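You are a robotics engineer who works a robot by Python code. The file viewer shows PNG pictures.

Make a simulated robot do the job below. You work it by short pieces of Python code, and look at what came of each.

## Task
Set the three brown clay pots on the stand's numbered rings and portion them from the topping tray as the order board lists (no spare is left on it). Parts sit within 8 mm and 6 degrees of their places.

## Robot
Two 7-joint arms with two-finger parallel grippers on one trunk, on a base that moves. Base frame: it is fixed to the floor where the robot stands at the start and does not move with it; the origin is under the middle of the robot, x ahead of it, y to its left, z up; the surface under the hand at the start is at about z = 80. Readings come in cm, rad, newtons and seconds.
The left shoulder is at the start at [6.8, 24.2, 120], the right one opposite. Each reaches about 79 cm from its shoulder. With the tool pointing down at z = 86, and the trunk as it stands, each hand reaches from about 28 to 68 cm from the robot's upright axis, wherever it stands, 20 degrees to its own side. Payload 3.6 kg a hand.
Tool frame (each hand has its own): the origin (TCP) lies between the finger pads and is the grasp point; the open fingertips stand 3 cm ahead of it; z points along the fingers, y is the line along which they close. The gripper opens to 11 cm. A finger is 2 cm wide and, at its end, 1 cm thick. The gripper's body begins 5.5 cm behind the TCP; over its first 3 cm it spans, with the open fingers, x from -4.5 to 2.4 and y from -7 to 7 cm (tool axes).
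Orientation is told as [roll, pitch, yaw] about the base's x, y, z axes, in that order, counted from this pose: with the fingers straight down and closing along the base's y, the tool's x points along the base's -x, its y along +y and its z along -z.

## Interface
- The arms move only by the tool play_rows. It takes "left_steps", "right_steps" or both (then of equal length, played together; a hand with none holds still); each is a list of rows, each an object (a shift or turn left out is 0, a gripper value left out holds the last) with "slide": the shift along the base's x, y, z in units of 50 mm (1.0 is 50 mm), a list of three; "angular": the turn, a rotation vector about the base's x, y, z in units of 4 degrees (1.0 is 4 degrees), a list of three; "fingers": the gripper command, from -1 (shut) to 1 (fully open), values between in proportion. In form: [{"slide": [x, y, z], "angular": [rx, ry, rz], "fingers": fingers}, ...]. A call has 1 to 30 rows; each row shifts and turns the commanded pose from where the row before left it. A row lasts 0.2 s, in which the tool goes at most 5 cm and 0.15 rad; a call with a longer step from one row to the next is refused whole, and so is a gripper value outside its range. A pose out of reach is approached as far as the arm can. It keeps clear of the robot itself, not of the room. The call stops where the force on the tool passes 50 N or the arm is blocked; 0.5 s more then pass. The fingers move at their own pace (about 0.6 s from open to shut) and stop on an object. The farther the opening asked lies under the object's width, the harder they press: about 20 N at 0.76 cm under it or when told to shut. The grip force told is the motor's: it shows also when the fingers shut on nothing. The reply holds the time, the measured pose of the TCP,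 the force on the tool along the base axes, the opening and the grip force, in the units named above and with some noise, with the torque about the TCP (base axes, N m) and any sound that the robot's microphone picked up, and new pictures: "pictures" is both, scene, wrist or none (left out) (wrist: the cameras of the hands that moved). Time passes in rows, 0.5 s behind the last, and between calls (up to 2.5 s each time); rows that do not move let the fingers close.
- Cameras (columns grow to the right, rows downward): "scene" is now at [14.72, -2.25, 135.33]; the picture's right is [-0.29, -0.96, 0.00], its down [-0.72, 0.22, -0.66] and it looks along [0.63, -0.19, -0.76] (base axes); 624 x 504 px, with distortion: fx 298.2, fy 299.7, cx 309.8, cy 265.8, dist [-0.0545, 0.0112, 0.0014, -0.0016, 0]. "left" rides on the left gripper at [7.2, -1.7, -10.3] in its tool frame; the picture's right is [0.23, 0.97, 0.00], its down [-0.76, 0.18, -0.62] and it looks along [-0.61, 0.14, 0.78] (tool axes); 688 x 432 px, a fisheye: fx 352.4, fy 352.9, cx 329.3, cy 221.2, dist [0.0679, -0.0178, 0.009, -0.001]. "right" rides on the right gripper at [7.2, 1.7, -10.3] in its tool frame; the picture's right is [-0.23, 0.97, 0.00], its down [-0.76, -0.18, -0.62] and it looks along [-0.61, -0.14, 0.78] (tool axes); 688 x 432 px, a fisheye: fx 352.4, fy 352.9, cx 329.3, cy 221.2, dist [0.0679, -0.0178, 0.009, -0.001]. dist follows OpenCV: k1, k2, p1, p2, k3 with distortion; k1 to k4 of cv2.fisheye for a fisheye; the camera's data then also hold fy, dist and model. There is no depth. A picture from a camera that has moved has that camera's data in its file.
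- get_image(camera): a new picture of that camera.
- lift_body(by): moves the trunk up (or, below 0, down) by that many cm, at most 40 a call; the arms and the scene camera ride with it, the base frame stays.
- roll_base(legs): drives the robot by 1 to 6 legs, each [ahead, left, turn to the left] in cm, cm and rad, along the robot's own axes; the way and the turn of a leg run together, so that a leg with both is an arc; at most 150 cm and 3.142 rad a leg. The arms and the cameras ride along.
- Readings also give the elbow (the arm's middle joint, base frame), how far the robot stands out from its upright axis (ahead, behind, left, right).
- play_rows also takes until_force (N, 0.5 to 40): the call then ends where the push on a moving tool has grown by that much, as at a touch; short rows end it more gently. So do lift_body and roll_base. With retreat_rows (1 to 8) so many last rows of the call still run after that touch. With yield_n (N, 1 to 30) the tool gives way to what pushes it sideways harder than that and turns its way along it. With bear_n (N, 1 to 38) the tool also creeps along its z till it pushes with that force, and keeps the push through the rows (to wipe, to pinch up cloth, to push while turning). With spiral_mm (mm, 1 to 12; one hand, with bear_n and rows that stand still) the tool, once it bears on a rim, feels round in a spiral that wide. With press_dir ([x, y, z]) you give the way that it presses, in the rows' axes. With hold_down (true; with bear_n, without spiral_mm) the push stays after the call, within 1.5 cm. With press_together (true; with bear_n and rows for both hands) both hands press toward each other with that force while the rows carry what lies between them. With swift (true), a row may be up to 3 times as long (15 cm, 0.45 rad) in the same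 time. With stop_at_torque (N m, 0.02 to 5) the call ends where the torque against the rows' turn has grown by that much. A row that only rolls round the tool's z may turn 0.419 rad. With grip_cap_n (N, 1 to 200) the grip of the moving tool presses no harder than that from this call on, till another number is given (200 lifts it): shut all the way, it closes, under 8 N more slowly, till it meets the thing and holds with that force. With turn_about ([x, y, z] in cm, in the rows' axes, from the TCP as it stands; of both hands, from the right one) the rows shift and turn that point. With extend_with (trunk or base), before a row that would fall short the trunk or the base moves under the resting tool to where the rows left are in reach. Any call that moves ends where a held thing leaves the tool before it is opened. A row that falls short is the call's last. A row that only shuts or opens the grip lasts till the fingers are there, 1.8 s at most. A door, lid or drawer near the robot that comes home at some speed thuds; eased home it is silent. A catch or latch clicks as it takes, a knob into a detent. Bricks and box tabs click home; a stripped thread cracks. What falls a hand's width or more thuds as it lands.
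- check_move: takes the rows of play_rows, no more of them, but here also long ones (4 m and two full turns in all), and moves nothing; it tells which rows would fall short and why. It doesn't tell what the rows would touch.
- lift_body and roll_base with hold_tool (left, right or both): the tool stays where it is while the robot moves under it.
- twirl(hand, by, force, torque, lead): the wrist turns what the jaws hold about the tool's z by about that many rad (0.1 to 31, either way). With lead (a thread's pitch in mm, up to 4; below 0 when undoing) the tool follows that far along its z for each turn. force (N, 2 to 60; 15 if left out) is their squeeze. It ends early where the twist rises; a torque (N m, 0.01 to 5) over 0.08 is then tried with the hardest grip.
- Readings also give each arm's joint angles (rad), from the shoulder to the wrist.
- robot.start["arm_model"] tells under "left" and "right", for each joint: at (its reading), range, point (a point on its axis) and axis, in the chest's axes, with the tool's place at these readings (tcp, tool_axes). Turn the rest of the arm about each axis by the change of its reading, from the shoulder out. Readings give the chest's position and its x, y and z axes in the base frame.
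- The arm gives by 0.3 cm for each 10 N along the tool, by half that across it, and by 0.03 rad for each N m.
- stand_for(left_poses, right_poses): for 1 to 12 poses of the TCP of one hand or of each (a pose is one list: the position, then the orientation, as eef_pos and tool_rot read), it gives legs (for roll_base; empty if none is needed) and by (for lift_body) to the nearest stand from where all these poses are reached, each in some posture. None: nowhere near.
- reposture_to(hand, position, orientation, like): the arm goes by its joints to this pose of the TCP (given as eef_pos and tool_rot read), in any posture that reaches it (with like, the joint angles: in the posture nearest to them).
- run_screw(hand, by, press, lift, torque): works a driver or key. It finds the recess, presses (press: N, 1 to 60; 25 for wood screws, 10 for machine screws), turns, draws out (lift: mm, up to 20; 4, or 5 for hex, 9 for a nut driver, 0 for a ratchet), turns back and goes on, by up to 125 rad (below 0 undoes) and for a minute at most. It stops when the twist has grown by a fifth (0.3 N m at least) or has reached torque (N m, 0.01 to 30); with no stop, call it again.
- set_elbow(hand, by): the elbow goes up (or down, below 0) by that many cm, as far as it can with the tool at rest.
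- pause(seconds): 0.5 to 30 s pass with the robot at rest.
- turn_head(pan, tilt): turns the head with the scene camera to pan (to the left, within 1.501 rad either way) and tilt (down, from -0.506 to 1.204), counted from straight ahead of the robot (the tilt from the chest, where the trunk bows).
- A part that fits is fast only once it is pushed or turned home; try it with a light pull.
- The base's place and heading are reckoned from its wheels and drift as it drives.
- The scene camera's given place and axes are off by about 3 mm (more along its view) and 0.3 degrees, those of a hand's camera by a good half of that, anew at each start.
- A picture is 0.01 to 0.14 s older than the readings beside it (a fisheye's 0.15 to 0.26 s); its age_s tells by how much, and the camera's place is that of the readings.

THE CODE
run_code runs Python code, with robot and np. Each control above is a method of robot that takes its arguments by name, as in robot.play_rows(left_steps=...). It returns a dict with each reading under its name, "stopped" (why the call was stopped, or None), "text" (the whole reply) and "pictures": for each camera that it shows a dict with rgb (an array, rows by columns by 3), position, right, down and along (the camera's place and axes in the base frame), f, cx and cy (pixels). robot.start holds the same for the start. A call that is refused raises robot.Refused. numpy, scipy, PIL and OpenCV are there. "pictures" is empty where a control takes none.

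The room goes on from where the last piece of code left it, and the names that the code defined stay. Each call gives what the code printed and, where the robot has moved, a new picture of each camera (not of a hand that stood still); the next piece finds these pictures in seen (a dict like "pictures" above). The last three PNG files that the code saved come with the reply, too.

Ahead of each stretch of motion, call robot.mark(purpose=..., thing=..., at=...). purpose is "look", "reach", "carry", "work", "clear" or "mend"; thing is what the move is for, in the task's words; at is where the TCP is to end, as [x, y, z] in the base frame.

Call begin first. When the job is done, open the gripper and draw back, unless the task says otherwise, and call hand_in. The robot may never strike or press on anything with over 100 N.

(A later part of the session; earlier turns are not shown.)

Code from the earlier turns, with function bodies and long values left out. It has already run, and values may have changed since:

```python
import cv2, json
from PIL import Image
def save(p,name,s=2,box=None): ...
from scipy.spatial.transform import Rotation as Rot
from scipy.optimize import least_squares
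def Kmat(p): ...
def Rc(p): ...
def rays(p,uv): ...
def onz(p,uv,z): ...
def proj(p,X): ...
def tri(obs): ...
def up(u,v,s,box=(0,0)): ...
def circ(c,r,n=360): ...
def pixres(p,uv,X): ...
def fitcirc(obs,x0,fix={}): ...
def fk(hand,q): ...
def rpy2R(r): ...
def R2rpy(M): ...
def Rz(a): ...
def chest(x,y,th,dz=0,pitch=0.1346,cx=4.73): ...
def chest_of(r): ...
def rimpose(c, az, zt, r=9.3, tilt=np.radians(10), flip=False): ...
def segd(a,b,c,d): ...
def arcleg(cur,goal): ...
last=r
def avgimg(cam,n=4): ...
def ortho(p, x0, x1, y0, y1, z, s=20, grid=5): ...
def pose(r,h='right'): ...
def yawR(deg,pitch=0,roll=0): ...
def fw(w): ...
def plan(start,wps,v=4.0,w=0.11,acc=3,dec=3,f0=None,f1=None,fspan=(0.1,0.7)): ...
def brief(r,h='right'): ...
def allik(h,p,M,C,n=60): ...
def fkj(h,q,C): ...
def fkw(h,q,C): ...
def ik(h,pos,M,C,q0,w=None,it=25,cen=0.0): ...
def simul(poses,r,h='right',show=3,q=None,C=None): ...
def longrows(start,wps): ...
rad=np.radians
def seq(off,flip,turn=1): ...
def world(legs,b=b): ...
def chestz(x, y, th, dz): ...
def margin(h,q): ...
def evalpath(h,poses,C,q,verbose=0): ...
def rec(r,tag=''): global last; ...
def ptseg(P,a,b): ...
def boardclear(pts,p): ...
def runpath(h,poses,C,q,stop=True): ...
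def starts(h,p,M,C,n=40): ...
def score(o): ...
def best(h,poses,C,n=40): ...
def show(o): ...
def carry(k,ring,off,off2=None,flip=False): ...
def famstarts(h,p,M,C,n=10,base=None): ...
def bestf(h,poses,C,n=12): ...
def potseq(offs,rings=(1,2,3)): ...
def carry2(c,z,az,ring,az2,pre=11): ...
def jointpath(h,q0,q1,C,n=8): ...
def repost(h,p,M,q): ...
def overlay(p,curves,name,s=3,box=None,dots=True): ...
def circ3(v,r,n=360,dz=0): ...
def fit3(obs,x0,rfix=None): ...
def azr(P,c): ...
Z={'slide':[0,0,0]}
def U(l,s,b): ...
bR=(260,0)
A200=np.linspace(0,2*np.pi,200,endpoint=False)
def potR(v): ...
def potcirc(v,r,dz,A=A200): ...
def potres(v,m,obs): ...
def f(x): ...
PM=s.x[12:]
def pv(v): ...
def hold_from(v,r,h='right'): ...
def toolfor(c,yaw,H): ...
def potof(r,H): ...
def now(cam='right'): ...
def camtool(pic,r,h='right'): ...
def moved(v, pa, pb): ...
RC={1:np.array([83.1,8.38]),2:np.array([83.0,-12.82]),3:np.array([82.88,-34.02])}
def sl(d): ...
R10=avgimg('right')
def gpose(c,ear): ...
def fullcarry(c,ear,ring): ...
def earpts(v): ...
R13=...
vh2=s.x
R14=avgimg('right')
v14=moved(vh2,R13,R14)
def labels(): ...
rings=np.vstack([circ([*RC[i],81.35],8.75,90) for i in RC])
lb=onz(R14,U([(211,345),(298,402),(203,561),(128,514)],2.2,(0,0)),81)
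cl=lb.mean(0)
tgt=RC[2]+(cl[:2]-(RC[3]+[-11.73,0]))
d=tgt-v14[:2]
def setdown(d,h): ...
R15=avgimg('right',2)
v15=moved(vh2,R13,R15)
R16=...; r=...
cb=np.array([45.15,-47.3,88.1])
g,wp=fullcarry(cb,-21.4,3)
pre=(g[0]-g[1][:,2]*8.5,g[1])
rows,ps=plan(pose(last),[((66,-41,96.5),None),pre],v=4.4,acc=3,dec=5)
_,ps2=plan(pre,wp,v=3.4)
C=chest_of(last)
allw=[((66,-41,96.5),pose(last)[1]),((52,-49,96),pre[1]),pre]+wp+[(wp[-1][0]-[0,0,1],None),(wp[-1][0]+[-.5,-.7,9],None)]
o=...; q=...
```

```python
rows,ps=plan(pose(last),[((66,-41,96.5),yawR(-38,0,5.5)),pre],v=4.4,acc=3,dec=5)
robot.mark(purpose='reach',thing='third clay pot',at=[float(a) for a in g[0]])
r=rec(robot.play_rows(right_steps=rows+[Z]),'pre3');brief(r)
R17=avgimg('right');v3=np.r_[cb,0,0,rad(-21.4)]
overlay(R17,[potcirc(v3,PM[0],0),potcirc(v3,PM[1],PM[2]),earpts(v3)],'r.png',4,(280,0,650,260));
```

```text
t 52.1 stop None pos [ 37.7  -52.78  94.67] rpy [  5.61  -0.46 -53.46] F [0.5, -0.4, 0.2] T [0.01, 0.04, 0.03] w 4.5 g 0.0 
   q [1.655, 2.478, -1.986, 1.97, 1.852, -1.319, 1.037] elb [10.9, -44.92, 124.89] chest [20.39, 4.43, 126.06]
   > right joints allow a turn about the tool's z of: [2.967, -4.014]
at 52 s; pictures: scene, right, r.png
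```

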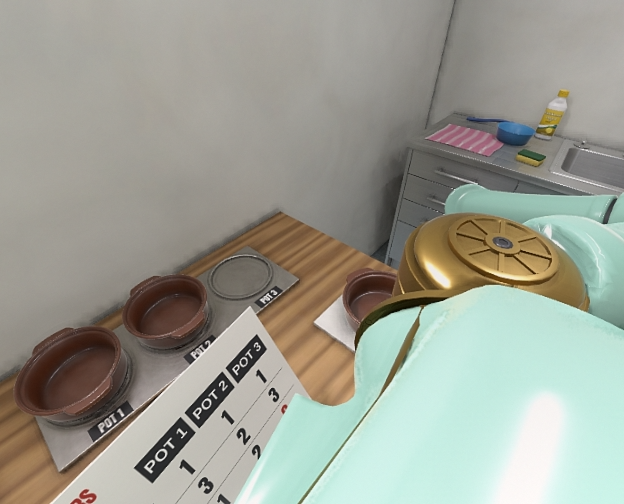

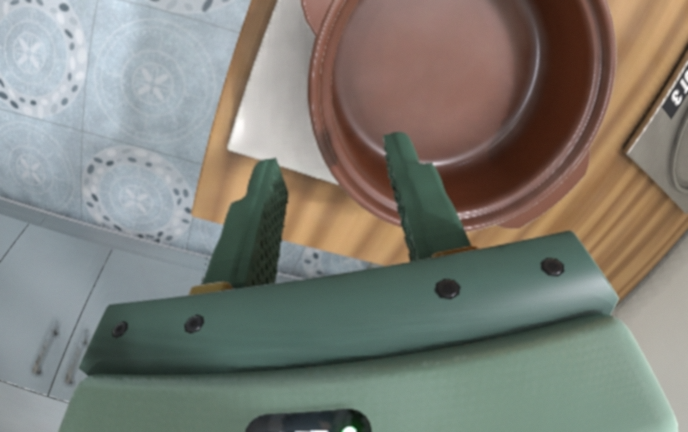

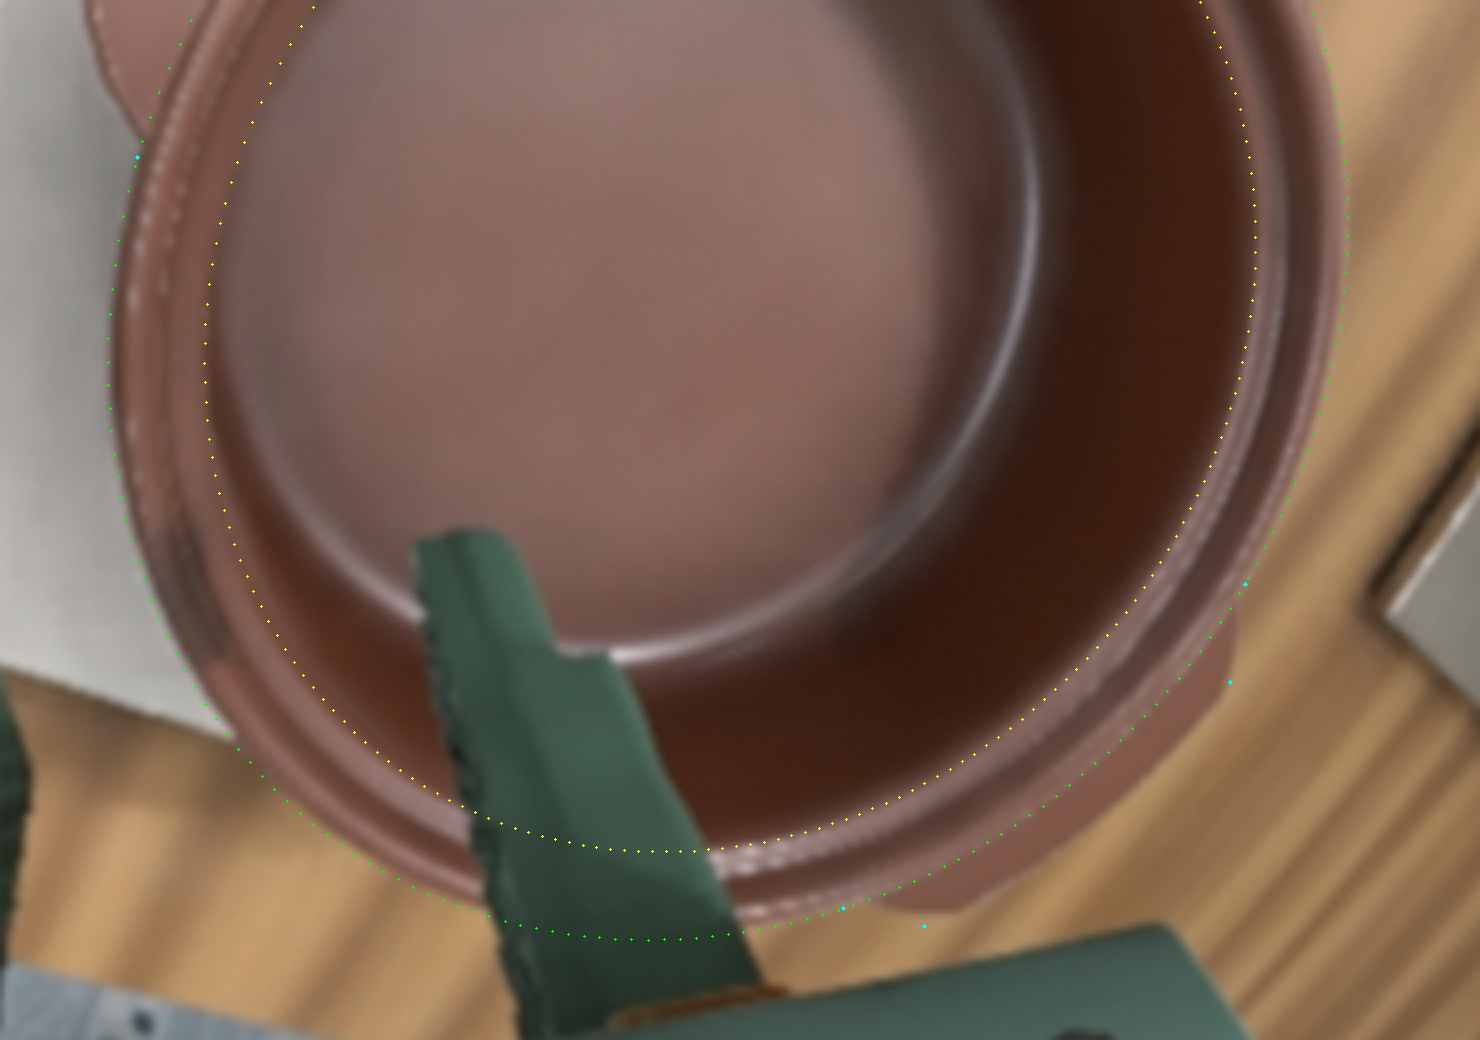

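```python
cb=np.array([45.17,-47.27,88.0]);g=gpose(cb,-22.3)
rows,ps=plan(pose(last),[(g[0]-g[1][:,2]*5,g[1]),g],v=2.0,acc=2,dec=3,f0=fw(4.5),f1=fw(3),fspan=(.6,1))
r=rec(robot.play_rows(right_steps=rows+[{'fingers':-1}]),'close3');brief(r);print(g[0])
if 0.4<r['right_width']<1.0 and not r['stopped']:
    p,M=pose(r);robot.mark(purpose='carry',thing='third clay pot',at=[78.4,-41.3,86.4])
    rows,ps=plan((p,M),[(p+[0,0,3.5],None)],v=1.1,acc=2,dec=2)
    r=rec(robot.play_rows(right_steps=rows),'lift3');brief(r)
    R18=avgimg('right');S18=avgimg('scene');save(R18,'r.png',3.5,(260,0,688,310))
```

```text
t 54.4 stop None pos [ 38.37 -52.37  86.37] rpy [  4.47   0.52 -54.32] F [-1.1, 0.2, 0.0] T [-0.34, 0.43, -0.01] w 0.59 g 19.7 
   q [1.709, 2.314, -2.283, 1.826, 1.688, -1.031, 1.021] elb [15.4, -46.83, 123.3] chest [20.38, 4.44, 126.01]
   > right joints allow a turn about the tool's z of: [2.094, -4.014]
[ 38.31 -52.2   86.25]
t 56.1 stop None pos [ 38.15 -52.3   89.81] rpy [  4.81   0.46 -54.26] F [0.1, 0.1, -7.6] T [-0.38, 0.53, 0.03] w 0.59 g 19.9 
   q [1.627, 2.356, -2.157, 1.895, 1.754, -1.096, 1.03] elb [13.89, -46.78, 124.93] chest [20.38, 4.43, 126.25]
   > right joints allow a turn about the tool's z of: [2.967, -4.014]
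at 56 s; pictures: scene, right, r.png
```

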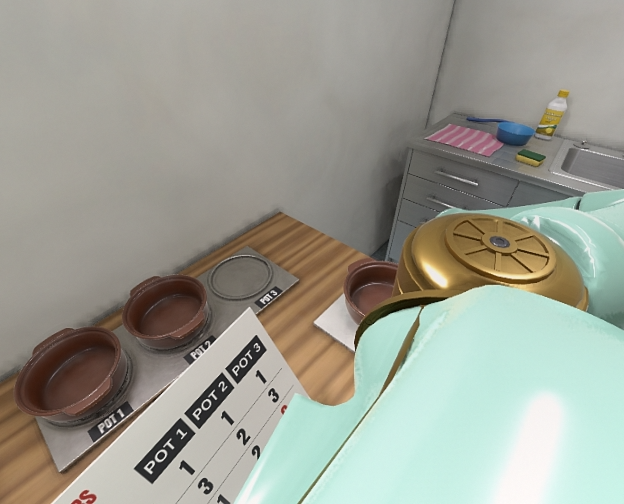

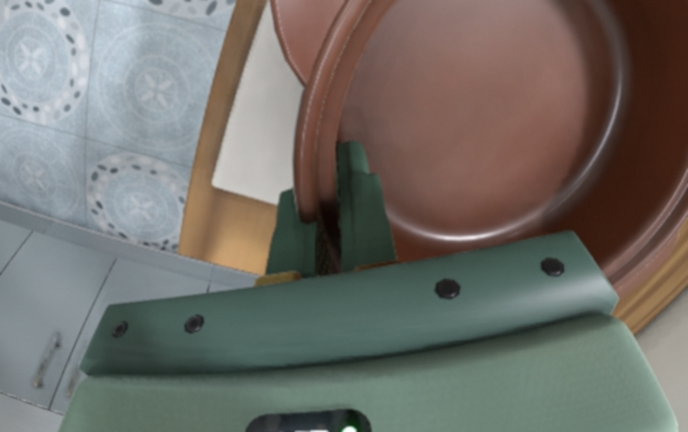

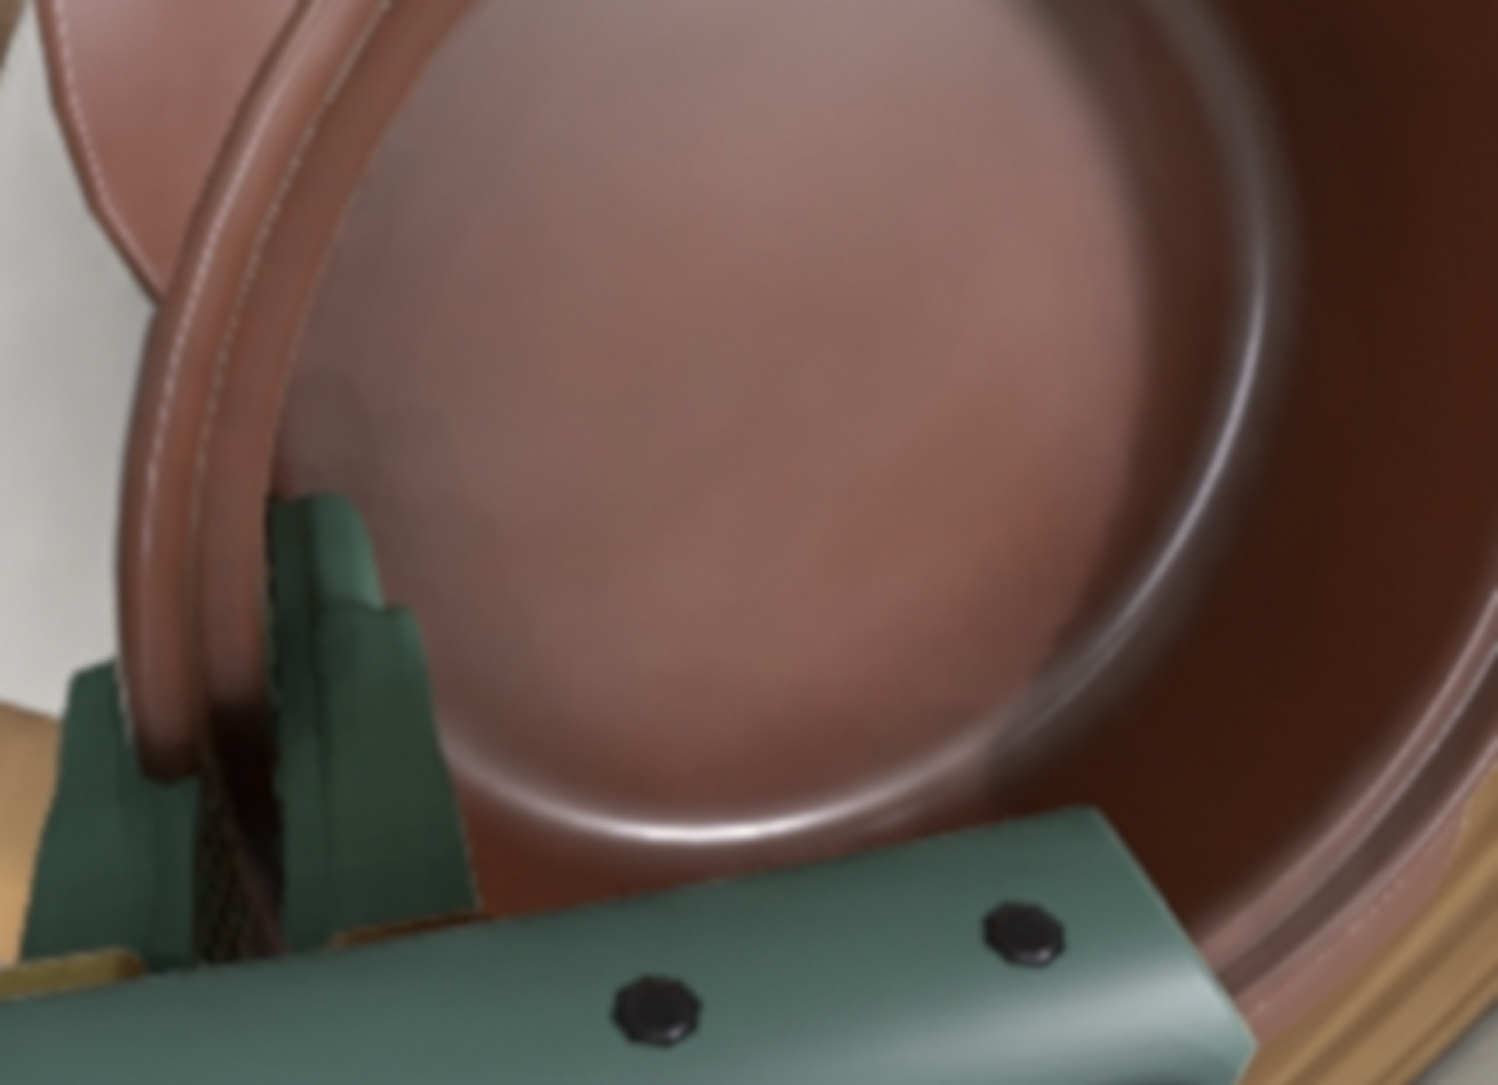

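```python
o18=dict(lip=U([(145,335),(120,470),(112,590),(120,700),(1495,770),(1468,815)],3.5,bR),
 led=U([(478,3),(412,95),(352,205),(305,330),(273,450),(1492,590),(1435,700),(1345,818),(1245,905)],3.5,bR),
 cor={(0,1):up(1438,890,3.5,bR)},jun={(1,1):up(155,303,3.5,bR),(0,1):up(1467,818,3.5,bR)})
s=least_squares(lambda v:potres(v,PM,[(R18,o18,1)]),np.r_[cb+[0,0,3.5],0,0,rad(-22)]);vh3=s.x;print(pv(s.x),np.std(s.fun))
H3=hold_from(vh3,last);print(H3[0],np.degrees(R2rpy(H3[1])))
wp=[toolfor((60,-45,94),-15,H3),toolfor((76,-37.5,93.5),-5,H3),toolfor((*RC[3],90.8),-1.5,H3)]
rows,ps=plan(pose(last),wp,v=3.2,acc=4,dec=6);print(len(rows))
q=simul(ps+[toolfor((*RC[3],88.2),-1.5,H3)],last);print(robot.check_move(right_steps=rows+[sl([0,0,-3])])['text'])
```

```text
(array([ 45.14, -47.26,  91.66]), array([  0.92,  -1.47, -22.26])) 1.4818215790540534
[-4.59 -7.36 -1.59] [  3.08   0.57 -32.01]
18
0 [ 38.15 -52.3   89.81] e 0.0 [ 1.63  2.36 -2.16  1.89  1.75 -1.1   1.03] elb [ 14.02 -46.58 125.07] clr 32.5 dq 0
3 [ 42.59 -52.16  90.89] e 0.0 [ 1.64  2.24 -2.11  1.86  1.79 -1.16  1.1 ] elb [ 17.34 -48.   124.85] clr 32.5 dq 0.06
6 [ 51.56 -51.22  92.34] e 0.0 [ 1.67  1.99 -2.06  1.74  1.88 -1.25  1.18] elb [ 25.25 -49.76 124.59] clr 32.5 dq 0.09
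9 [ 60.41 -49.01  92.34] e 0.0 [ 1.71  1.7  -2.09  1.55  1.97 -1.25  1.17] elb [ 34.09 -49.3  124.52] clr 32.2 dq 0.1
12 [ 68.76 -45.3   92.03] e 0.0 [ 1.68  1.41 -2.13  1.32  2.11 -1.21  1.09] elb [ 42.77 -46.23 124.69] clr 30.3 dq 0.1
15 [ 75.56 -42.39  90.46] e 0.0 [ 1.56  1.12 -2.1   0.98  2.3  -1.2   0.93] elb [ 49.69 -41.07 123.05] clr 26.5 dq 0.12
18 [ 78.1  -41.26  89.21] e 0.0 [ 1.48  0.99 -2.06  0.77  2.39 -1.23  0.83] elb [ 52.16 -38.03 121.19] clr 23.8 dq 0.1
19 [ 78.1  -41.26  86.61] e 0.0 [ 1.38  0.93 -2.03  0.66  2.44 -1.2   0.76] elb [ 52.75 -36.63 119.18] clr 22.0 dq 0.11
every row is in reach
at 56 s; pictures: scene
```

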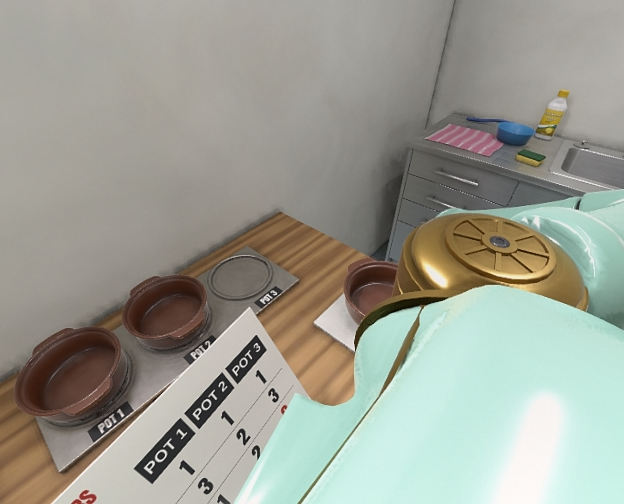

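```python
base=moved(vh2,R13,R18);p,M=pose(last)
def var(x):  # slide along tool x and z, turn about tool y
    Rm=Rot.from_rotvec(M[:,1]*x[2]).as_matrix();c=p+Rm@(base[:3]-p)+M[:,0]*x[0]+M[:,2]*x[1];Rp=Rm@potR(base);yaw=np.arctan2(Rp[1,0],Rp[0,0])
    return np.r_[c,Rot.from_matrix(Rp@Rz(-yaw)).as_rotvec()[:2],yaw]
s=least_squares(lambda x:potres(var(x),PM,[(R18,o18,1)]),[0,0,0]);vh3=var(s.x);print(s.x,pv(vh3),np.std(s.fun))
H3=hold_from(vh3,last);print(H3[0],np.degrees(R2rpy(H3[1])))
wp=[toolfor((60,-45,94),-15,H3),toolfor((76,-37.5,93.5),-5,H3),toolfor((*RC[3],90.8),-1.5,H3)]
rows,ps=plan(pose(last),wp,v=3.2,acc=4,dec=6)
r=rec(robot.play_rows(right_steps=rows+[Z]),'carry3');brief(r)
R19=avgimg('right');S19=avgimg('scene');v19=moved(vh3,R18,R19);print(pv(v19))
corners=np.array([[RC[3][0]+a,RC[3][1]-10.1,81] for a in (-13.5,9.3)])
overlay(R19,[potcirc(v19,PM[0],0),np.vstack([labels(),corners]),rings],'r.png',2.2);overlay(S19,[potcirc(v19,PM[0],0),labels(),rings],'s.png',7,(110,220,310,370));
```

```text
[ 0.08 -0.05 -0.02] (array([ 45.08, -47.16,  91.95]), array([ -1.25,   0.15, -22.73])) 1.7868189463117126
[-4.41 -7.37 -2.27] [  5.67   1.38 -31.51]
t 60.8 stop None pos [ 78.51 -41.1   88.32] rpy [  6.02   1.43 -33.12] F [-0.4, -0.1, -8.9] T [-0.64, 0.38, 0.04] w 0.59 g 20.2 
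   q [1.408, 0.965, -2.007, 0.689, 2.466, -1.225, 0.742] elb [52.32, -37.57, 120.28] chest [20.4, 4.42, 126.53]
   > right joints allow a turn about the tool's z of: [2.269, -3.84]
(array([ 82.99, -34.03,  90.66]), array([ 0.43, -0.25, -1.75]))
at 61 s; pictures: scene, right, r.png, s.png
```

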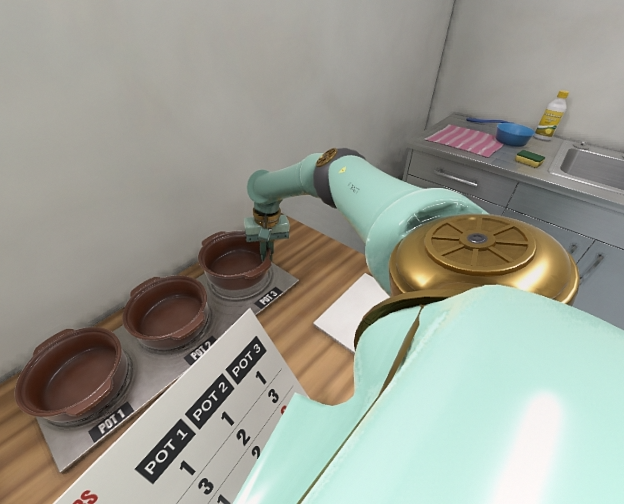

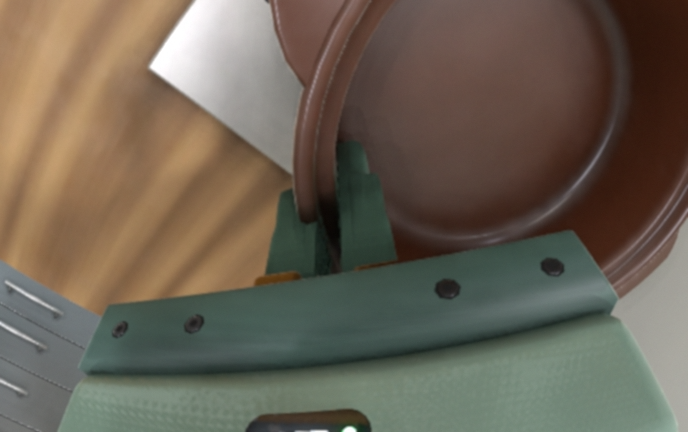

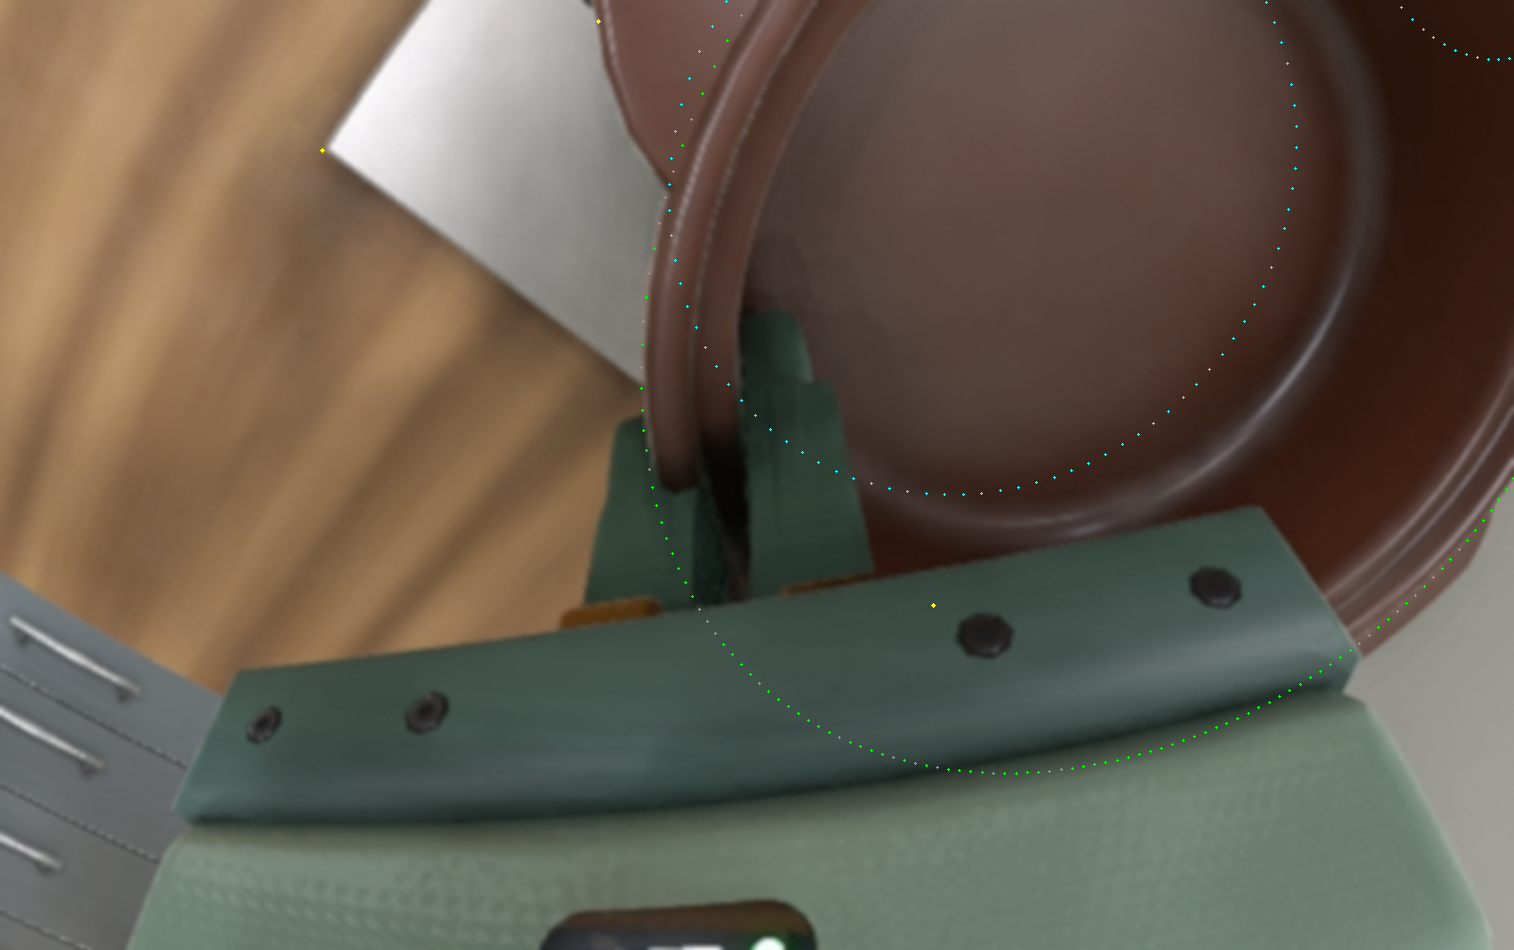

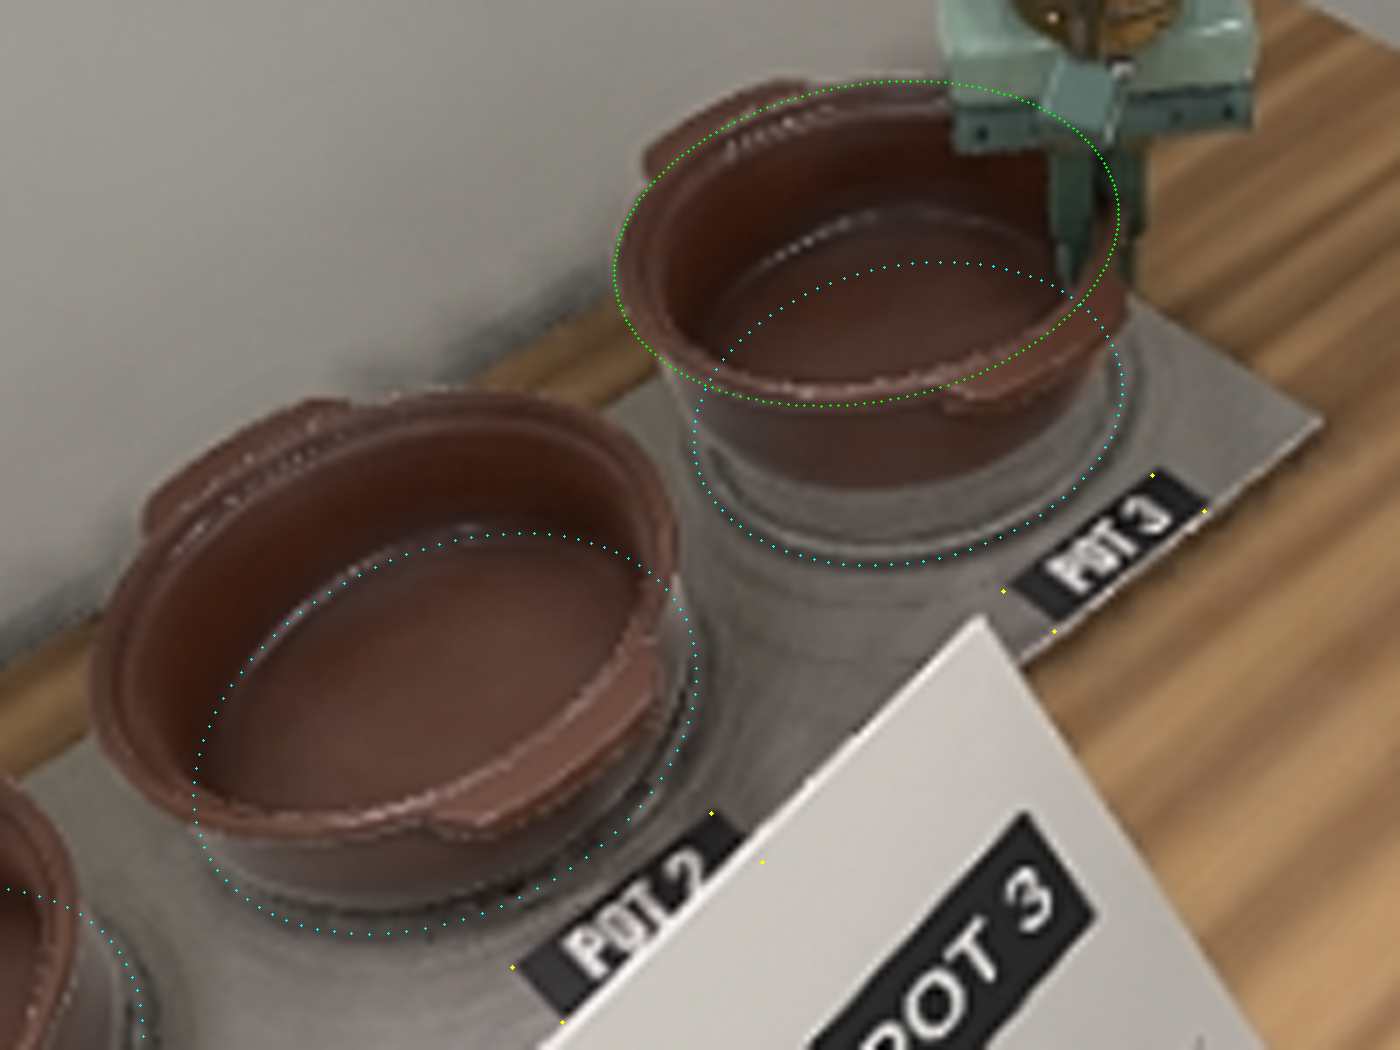

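```python
ca=onz(R16,up(163,503,2.2),81);cb_=onz(R19,up(326,149,2.2),81);print(ca,cb_)
d=RC[3]+(cb_-ca)[:2]-v19[:2];print(d);d=np.clip(d,-.25,.25)
r=rec(robot.play_rows(right_steps=setdown(d,v19[2]-88.45),until_force=6),'set3');brief(r)
R20=avgimg('right',2);v20=moved(vh3,R18,R20);print(pv(v20))
if r['stopped'] and v20[2]<88.8:
    p,M=pose(last);robot.mark(purpose='clear',thing='clay pot 3',at=[float(a) for a in p-M[:,2]*9])
    rows,ps=plan((p,M),[(p-M[:,2]*9,None)],v=2.5,acc=2,dec=3)
    r=rec(robot.play_rows(right_steps=[{'slide':[0,0,-0.02],'fingers':fw(1.6)},{'fingers':fw(4.5)}]+rows),'rel3');brief(r)
    R21=avgimg('right');S21=avgimg('scene');vv=np.r_[RC[3],88.4,0,0,0]
    overlay(R21,[potcirc(vv,PM[0],0),np.vstack([labels(),corners]),earpts(vv)],'r.png',2.2)
    Image.fromarray(np.vstack([ortho(S21,66,98,-50,25,88.4,16),ortho(S21,66,98,-50,25,81.3,16)])).save('o.png')
```

```text
[ 69.35 -44.31  81.  ] [ 69.45 -44.05  81.  ]
[-0.01  0.27]
t 63.5 stop stopped in row 11 (right hand): the force on the tool changed by as much as was asked; the commanded pose now lies on the row's line, as far along as the tool got pos [ 78.51 -41.01  86.21] rpy [  6.19   1.2  -33.35] F [0.4, 0.2, -5.7] T [-0.56, 0.32, -0.04] w 0.59 g 19.7 
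   q [1.314, 0.92, -1.913, 0.595, 2.452, -1.218, 0.7] elb [52.62, -36.46, 118.21] chest [20.5, 4.46, 126.53]
   > right joints allow a turn about the tool's z of: [2.443, -3.665]
   > stopped in row 11 (right hand): the force on the tool changed by as much as was asked; the commanded pose now lies on the row's line, as far along as the tool got
(array([ 82.97, -33.96,  88.57]), array([ 0.29, -0.42, -1.98]))
t 65.5 stop None pos [ 78.19 -41.76  95.09] rpy [  6.19   1.15 -33.35] F [0.4, -0.1, 0.6] T [0.02, -0.01, 0.02] w 4.48 g 0.0 
   q [1.557, 1.11, -1.922, 0.892, 2.323, -1.374, 0.915] elb [49.89, -40.65, 123.86] chest [20.45, 4.43, 126.41]
   > right joints allow a turn about the tool's z of: [2.269, -4.014]
at 66 s; pictures: scene, right, r.png, o.png
```

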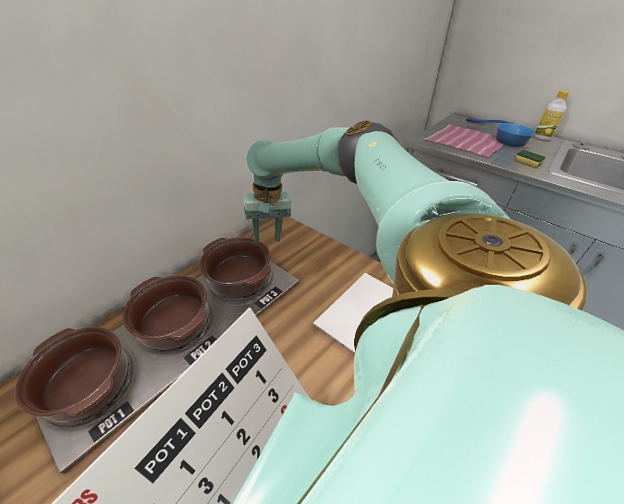

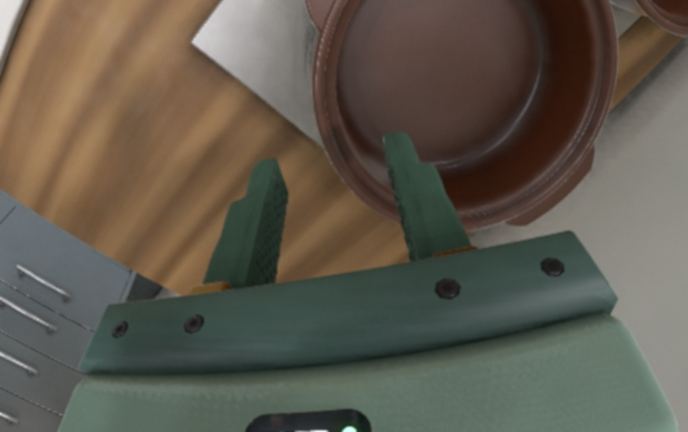

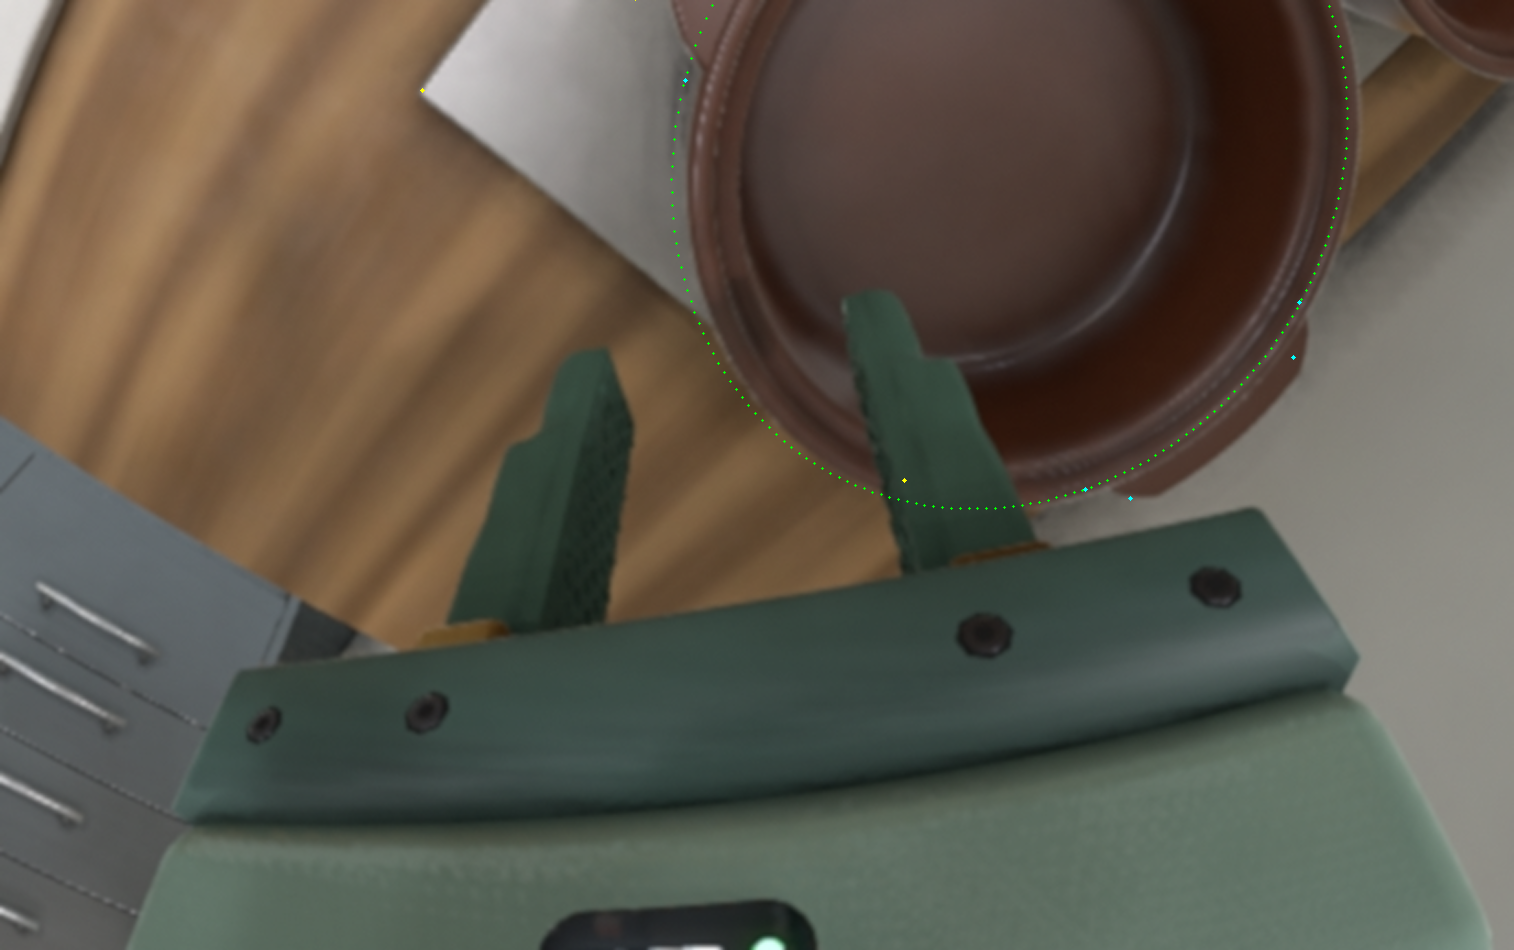

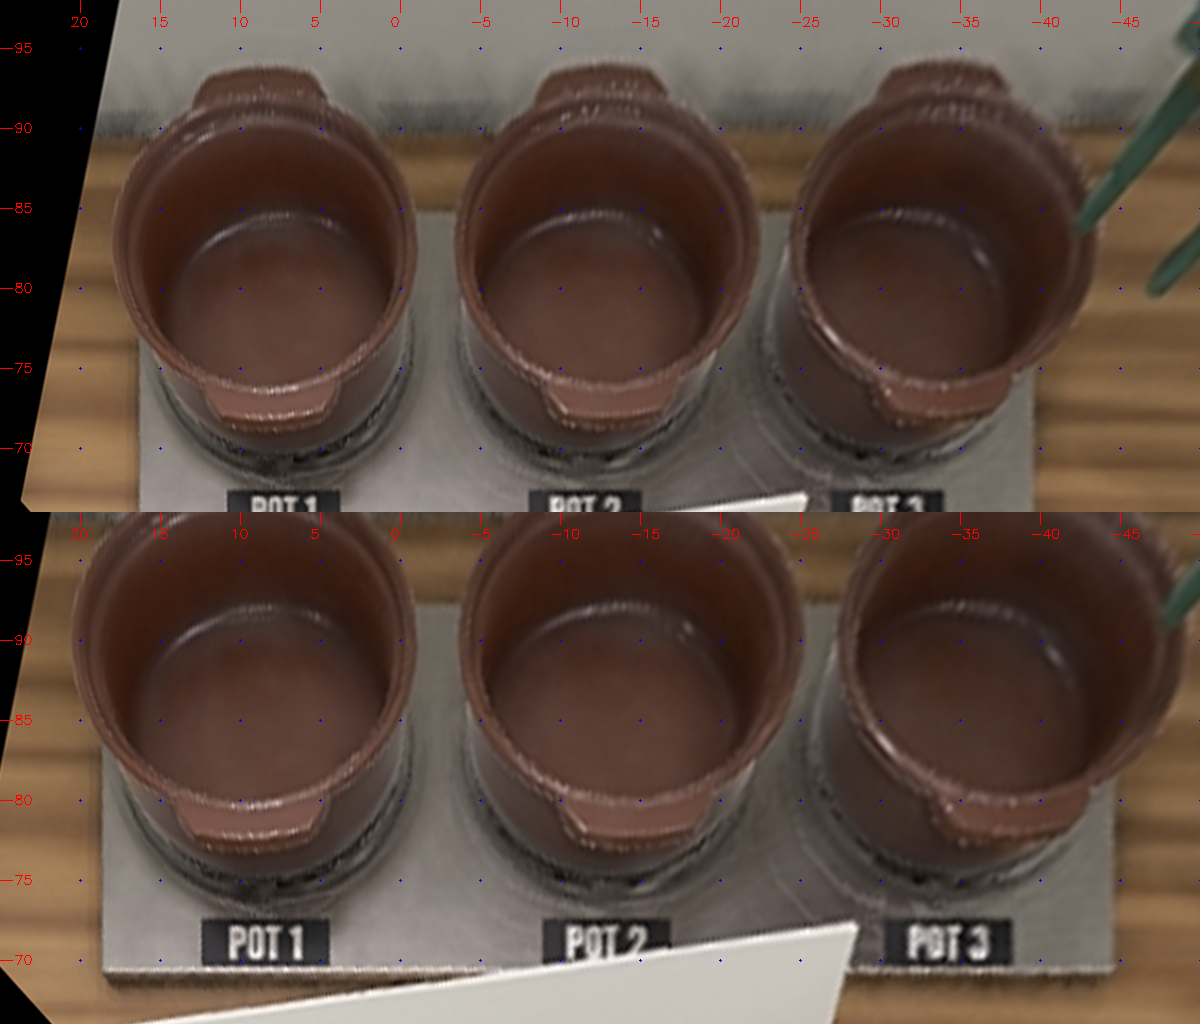

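```python
def edgepts(p,v,r,dz,angs,w=9,sign=None):
    # strongest colour step along the normal near the modelled circle
    im=cv2.GaussianBlur(p['rgb'].astype(np.float32),(0,0),.7);out=[]
    for a in angs:
        q=proj(p,potcirc(v,r,dz,np.array([a])))[0];q2=proj(p,potcirc(v,r+.3,dz,np.array([a])))[0];n=(q2-q)/np.linalg.norm(q2-q)
        t=np.arange(-w,w+.01,.25);P=(q+t[:,None]*n).astype(np.float32)
        if P.min()<1 or P[:,0].max()>im.shape[1]-2 or P[:,1].max()>im.shape[0]-2: continue
        c=cv2.remap(im,P[:,0][None],P[:,1][None],cv2.INTER_LINEAR)[0];red=(c[:,0]-c[:,1])/(c.sum(1)+30);yel=(c[:,1]-c[:,2])/(c.sum(1)+30)
        f=red-1.3*yel;gr=f[:-6]-f[6:];i=gr.argmax();out.append(tuple(P[i+3]))
    return out
angs=rad(np.r_[np.arange(-145,-62,6),np.arange(-40,-29,5),np.arange(32,75,5)])
for nm,p_,k in [('pot1',R10,1),('pot2',R16,2),('pot3',R21,3)]:
    vv=np.r_[RC[k]+([.15,.28] if k==3 else [0,0]),88.4,0,0,0];pts=edgepts(p_,vv,PM[0],0,angs,6)
    s=least_squares(lambda x:potres(np.r_[x,0,0,0],PM,[(p_,dict(lip=pts),1)]),vv[:3],loss='soft_l1');print(nm,s.x-np.r_[RC[k],0],np.round(np.median(np.abs(s.fun)),2),len(pts))
print(onz(R21,up(421,93,2.2),81))
save(S21,'s.png',8,(110,225,305,365))
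```

```text
pot1 [ 0.    0.02 87.97] 0.24 26
pot2 [ 0.07 -0.03 88.06] 0.33 26
pot3 [ 0.26  0.27 88.45] 0.34 26
[ 69.4  -44.21  81.  ]
at 66 s; pictures: s.png
```

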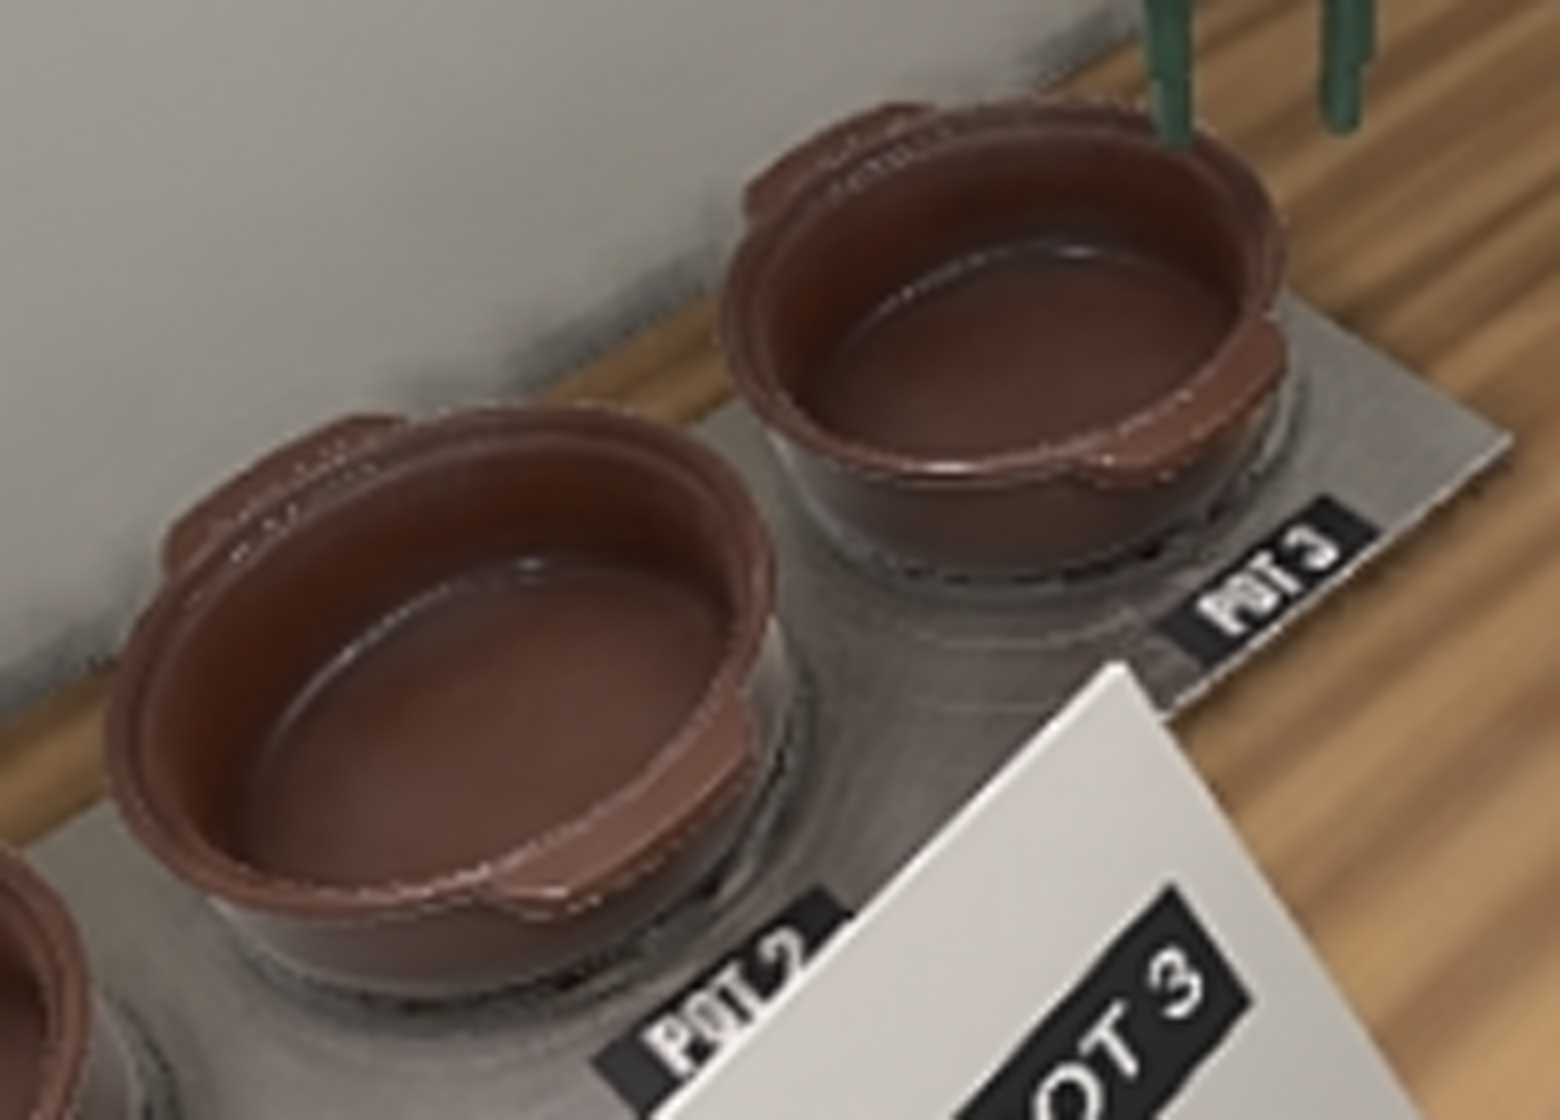

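```python
r=rec(robot.pause(seconds=0.5),'pause3');brief(r)
R22=avgimg('right');S22=avgimg('scene');print(R22['position'],R21['position'])
vv=np.r_[RC[3]+[.15,.28],88.4,0,0,0];pts=edgepts(R22,vv,PM[0],0,angs,6)
s=least_squares(lambda x:potres(np.r_[x,0,0,0],PM,[(R22,dict(lip=pts),1)]),vv[:3],loss='soft_l1');print(s.x-np.r_[RC[3],0],np.median(np.abs(s.fun)))
s=least_squares(lambda x:potres(np.r_[x,0],PM,[(R22,dict(lip=pts),1)]),vv[:5],loss='soft_l1');print(s.x[:3]-np.r_[RC[3],0],np.degrees(s.x[3:]),np.median(np.abs(s.fun)))
overlay(S22,[np.vstack([potcirc(np.r_[RC[k],88.3,0,0,0],PM[0],0,A200[::2]) for k in RC]),labels(),rings],'s.png',8,(110,225,305,365));
overlay(S22,[np.vstack([potcirc(np.r_[RC[k],88.3,0,0,0],PM[0],0,A200[::2]) for k in RC]),labels(),rings],'s2.png',8,(5,310,165,455));
```

```text
t 66.0 stop None pos [ 78.19 -41.76  95.06] rpy [  6.19   1.2  -33.35] F [-0.9, 0.5, -0.5] T [-0.01, 0.0, 0.02] w 4.48 g 0.0 
   q [1.557, 1.11, -1.922, 0.89, 2.327, -1.375, 0.913] elb [50.35, -40.5, 123.46] chest [20.46, 4.43, 126.41]
[ 72.5  -37.72 105.59] [ 72.49 -37.71 105.61]
[ 0.28  0.21 88.03] 0.32203040424187596
[ 0.17  0.3  88.2 ] [-0.87  0.59] 0.31017666675215794
at 66 s; pictures: scene, s.png, s2.png
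```

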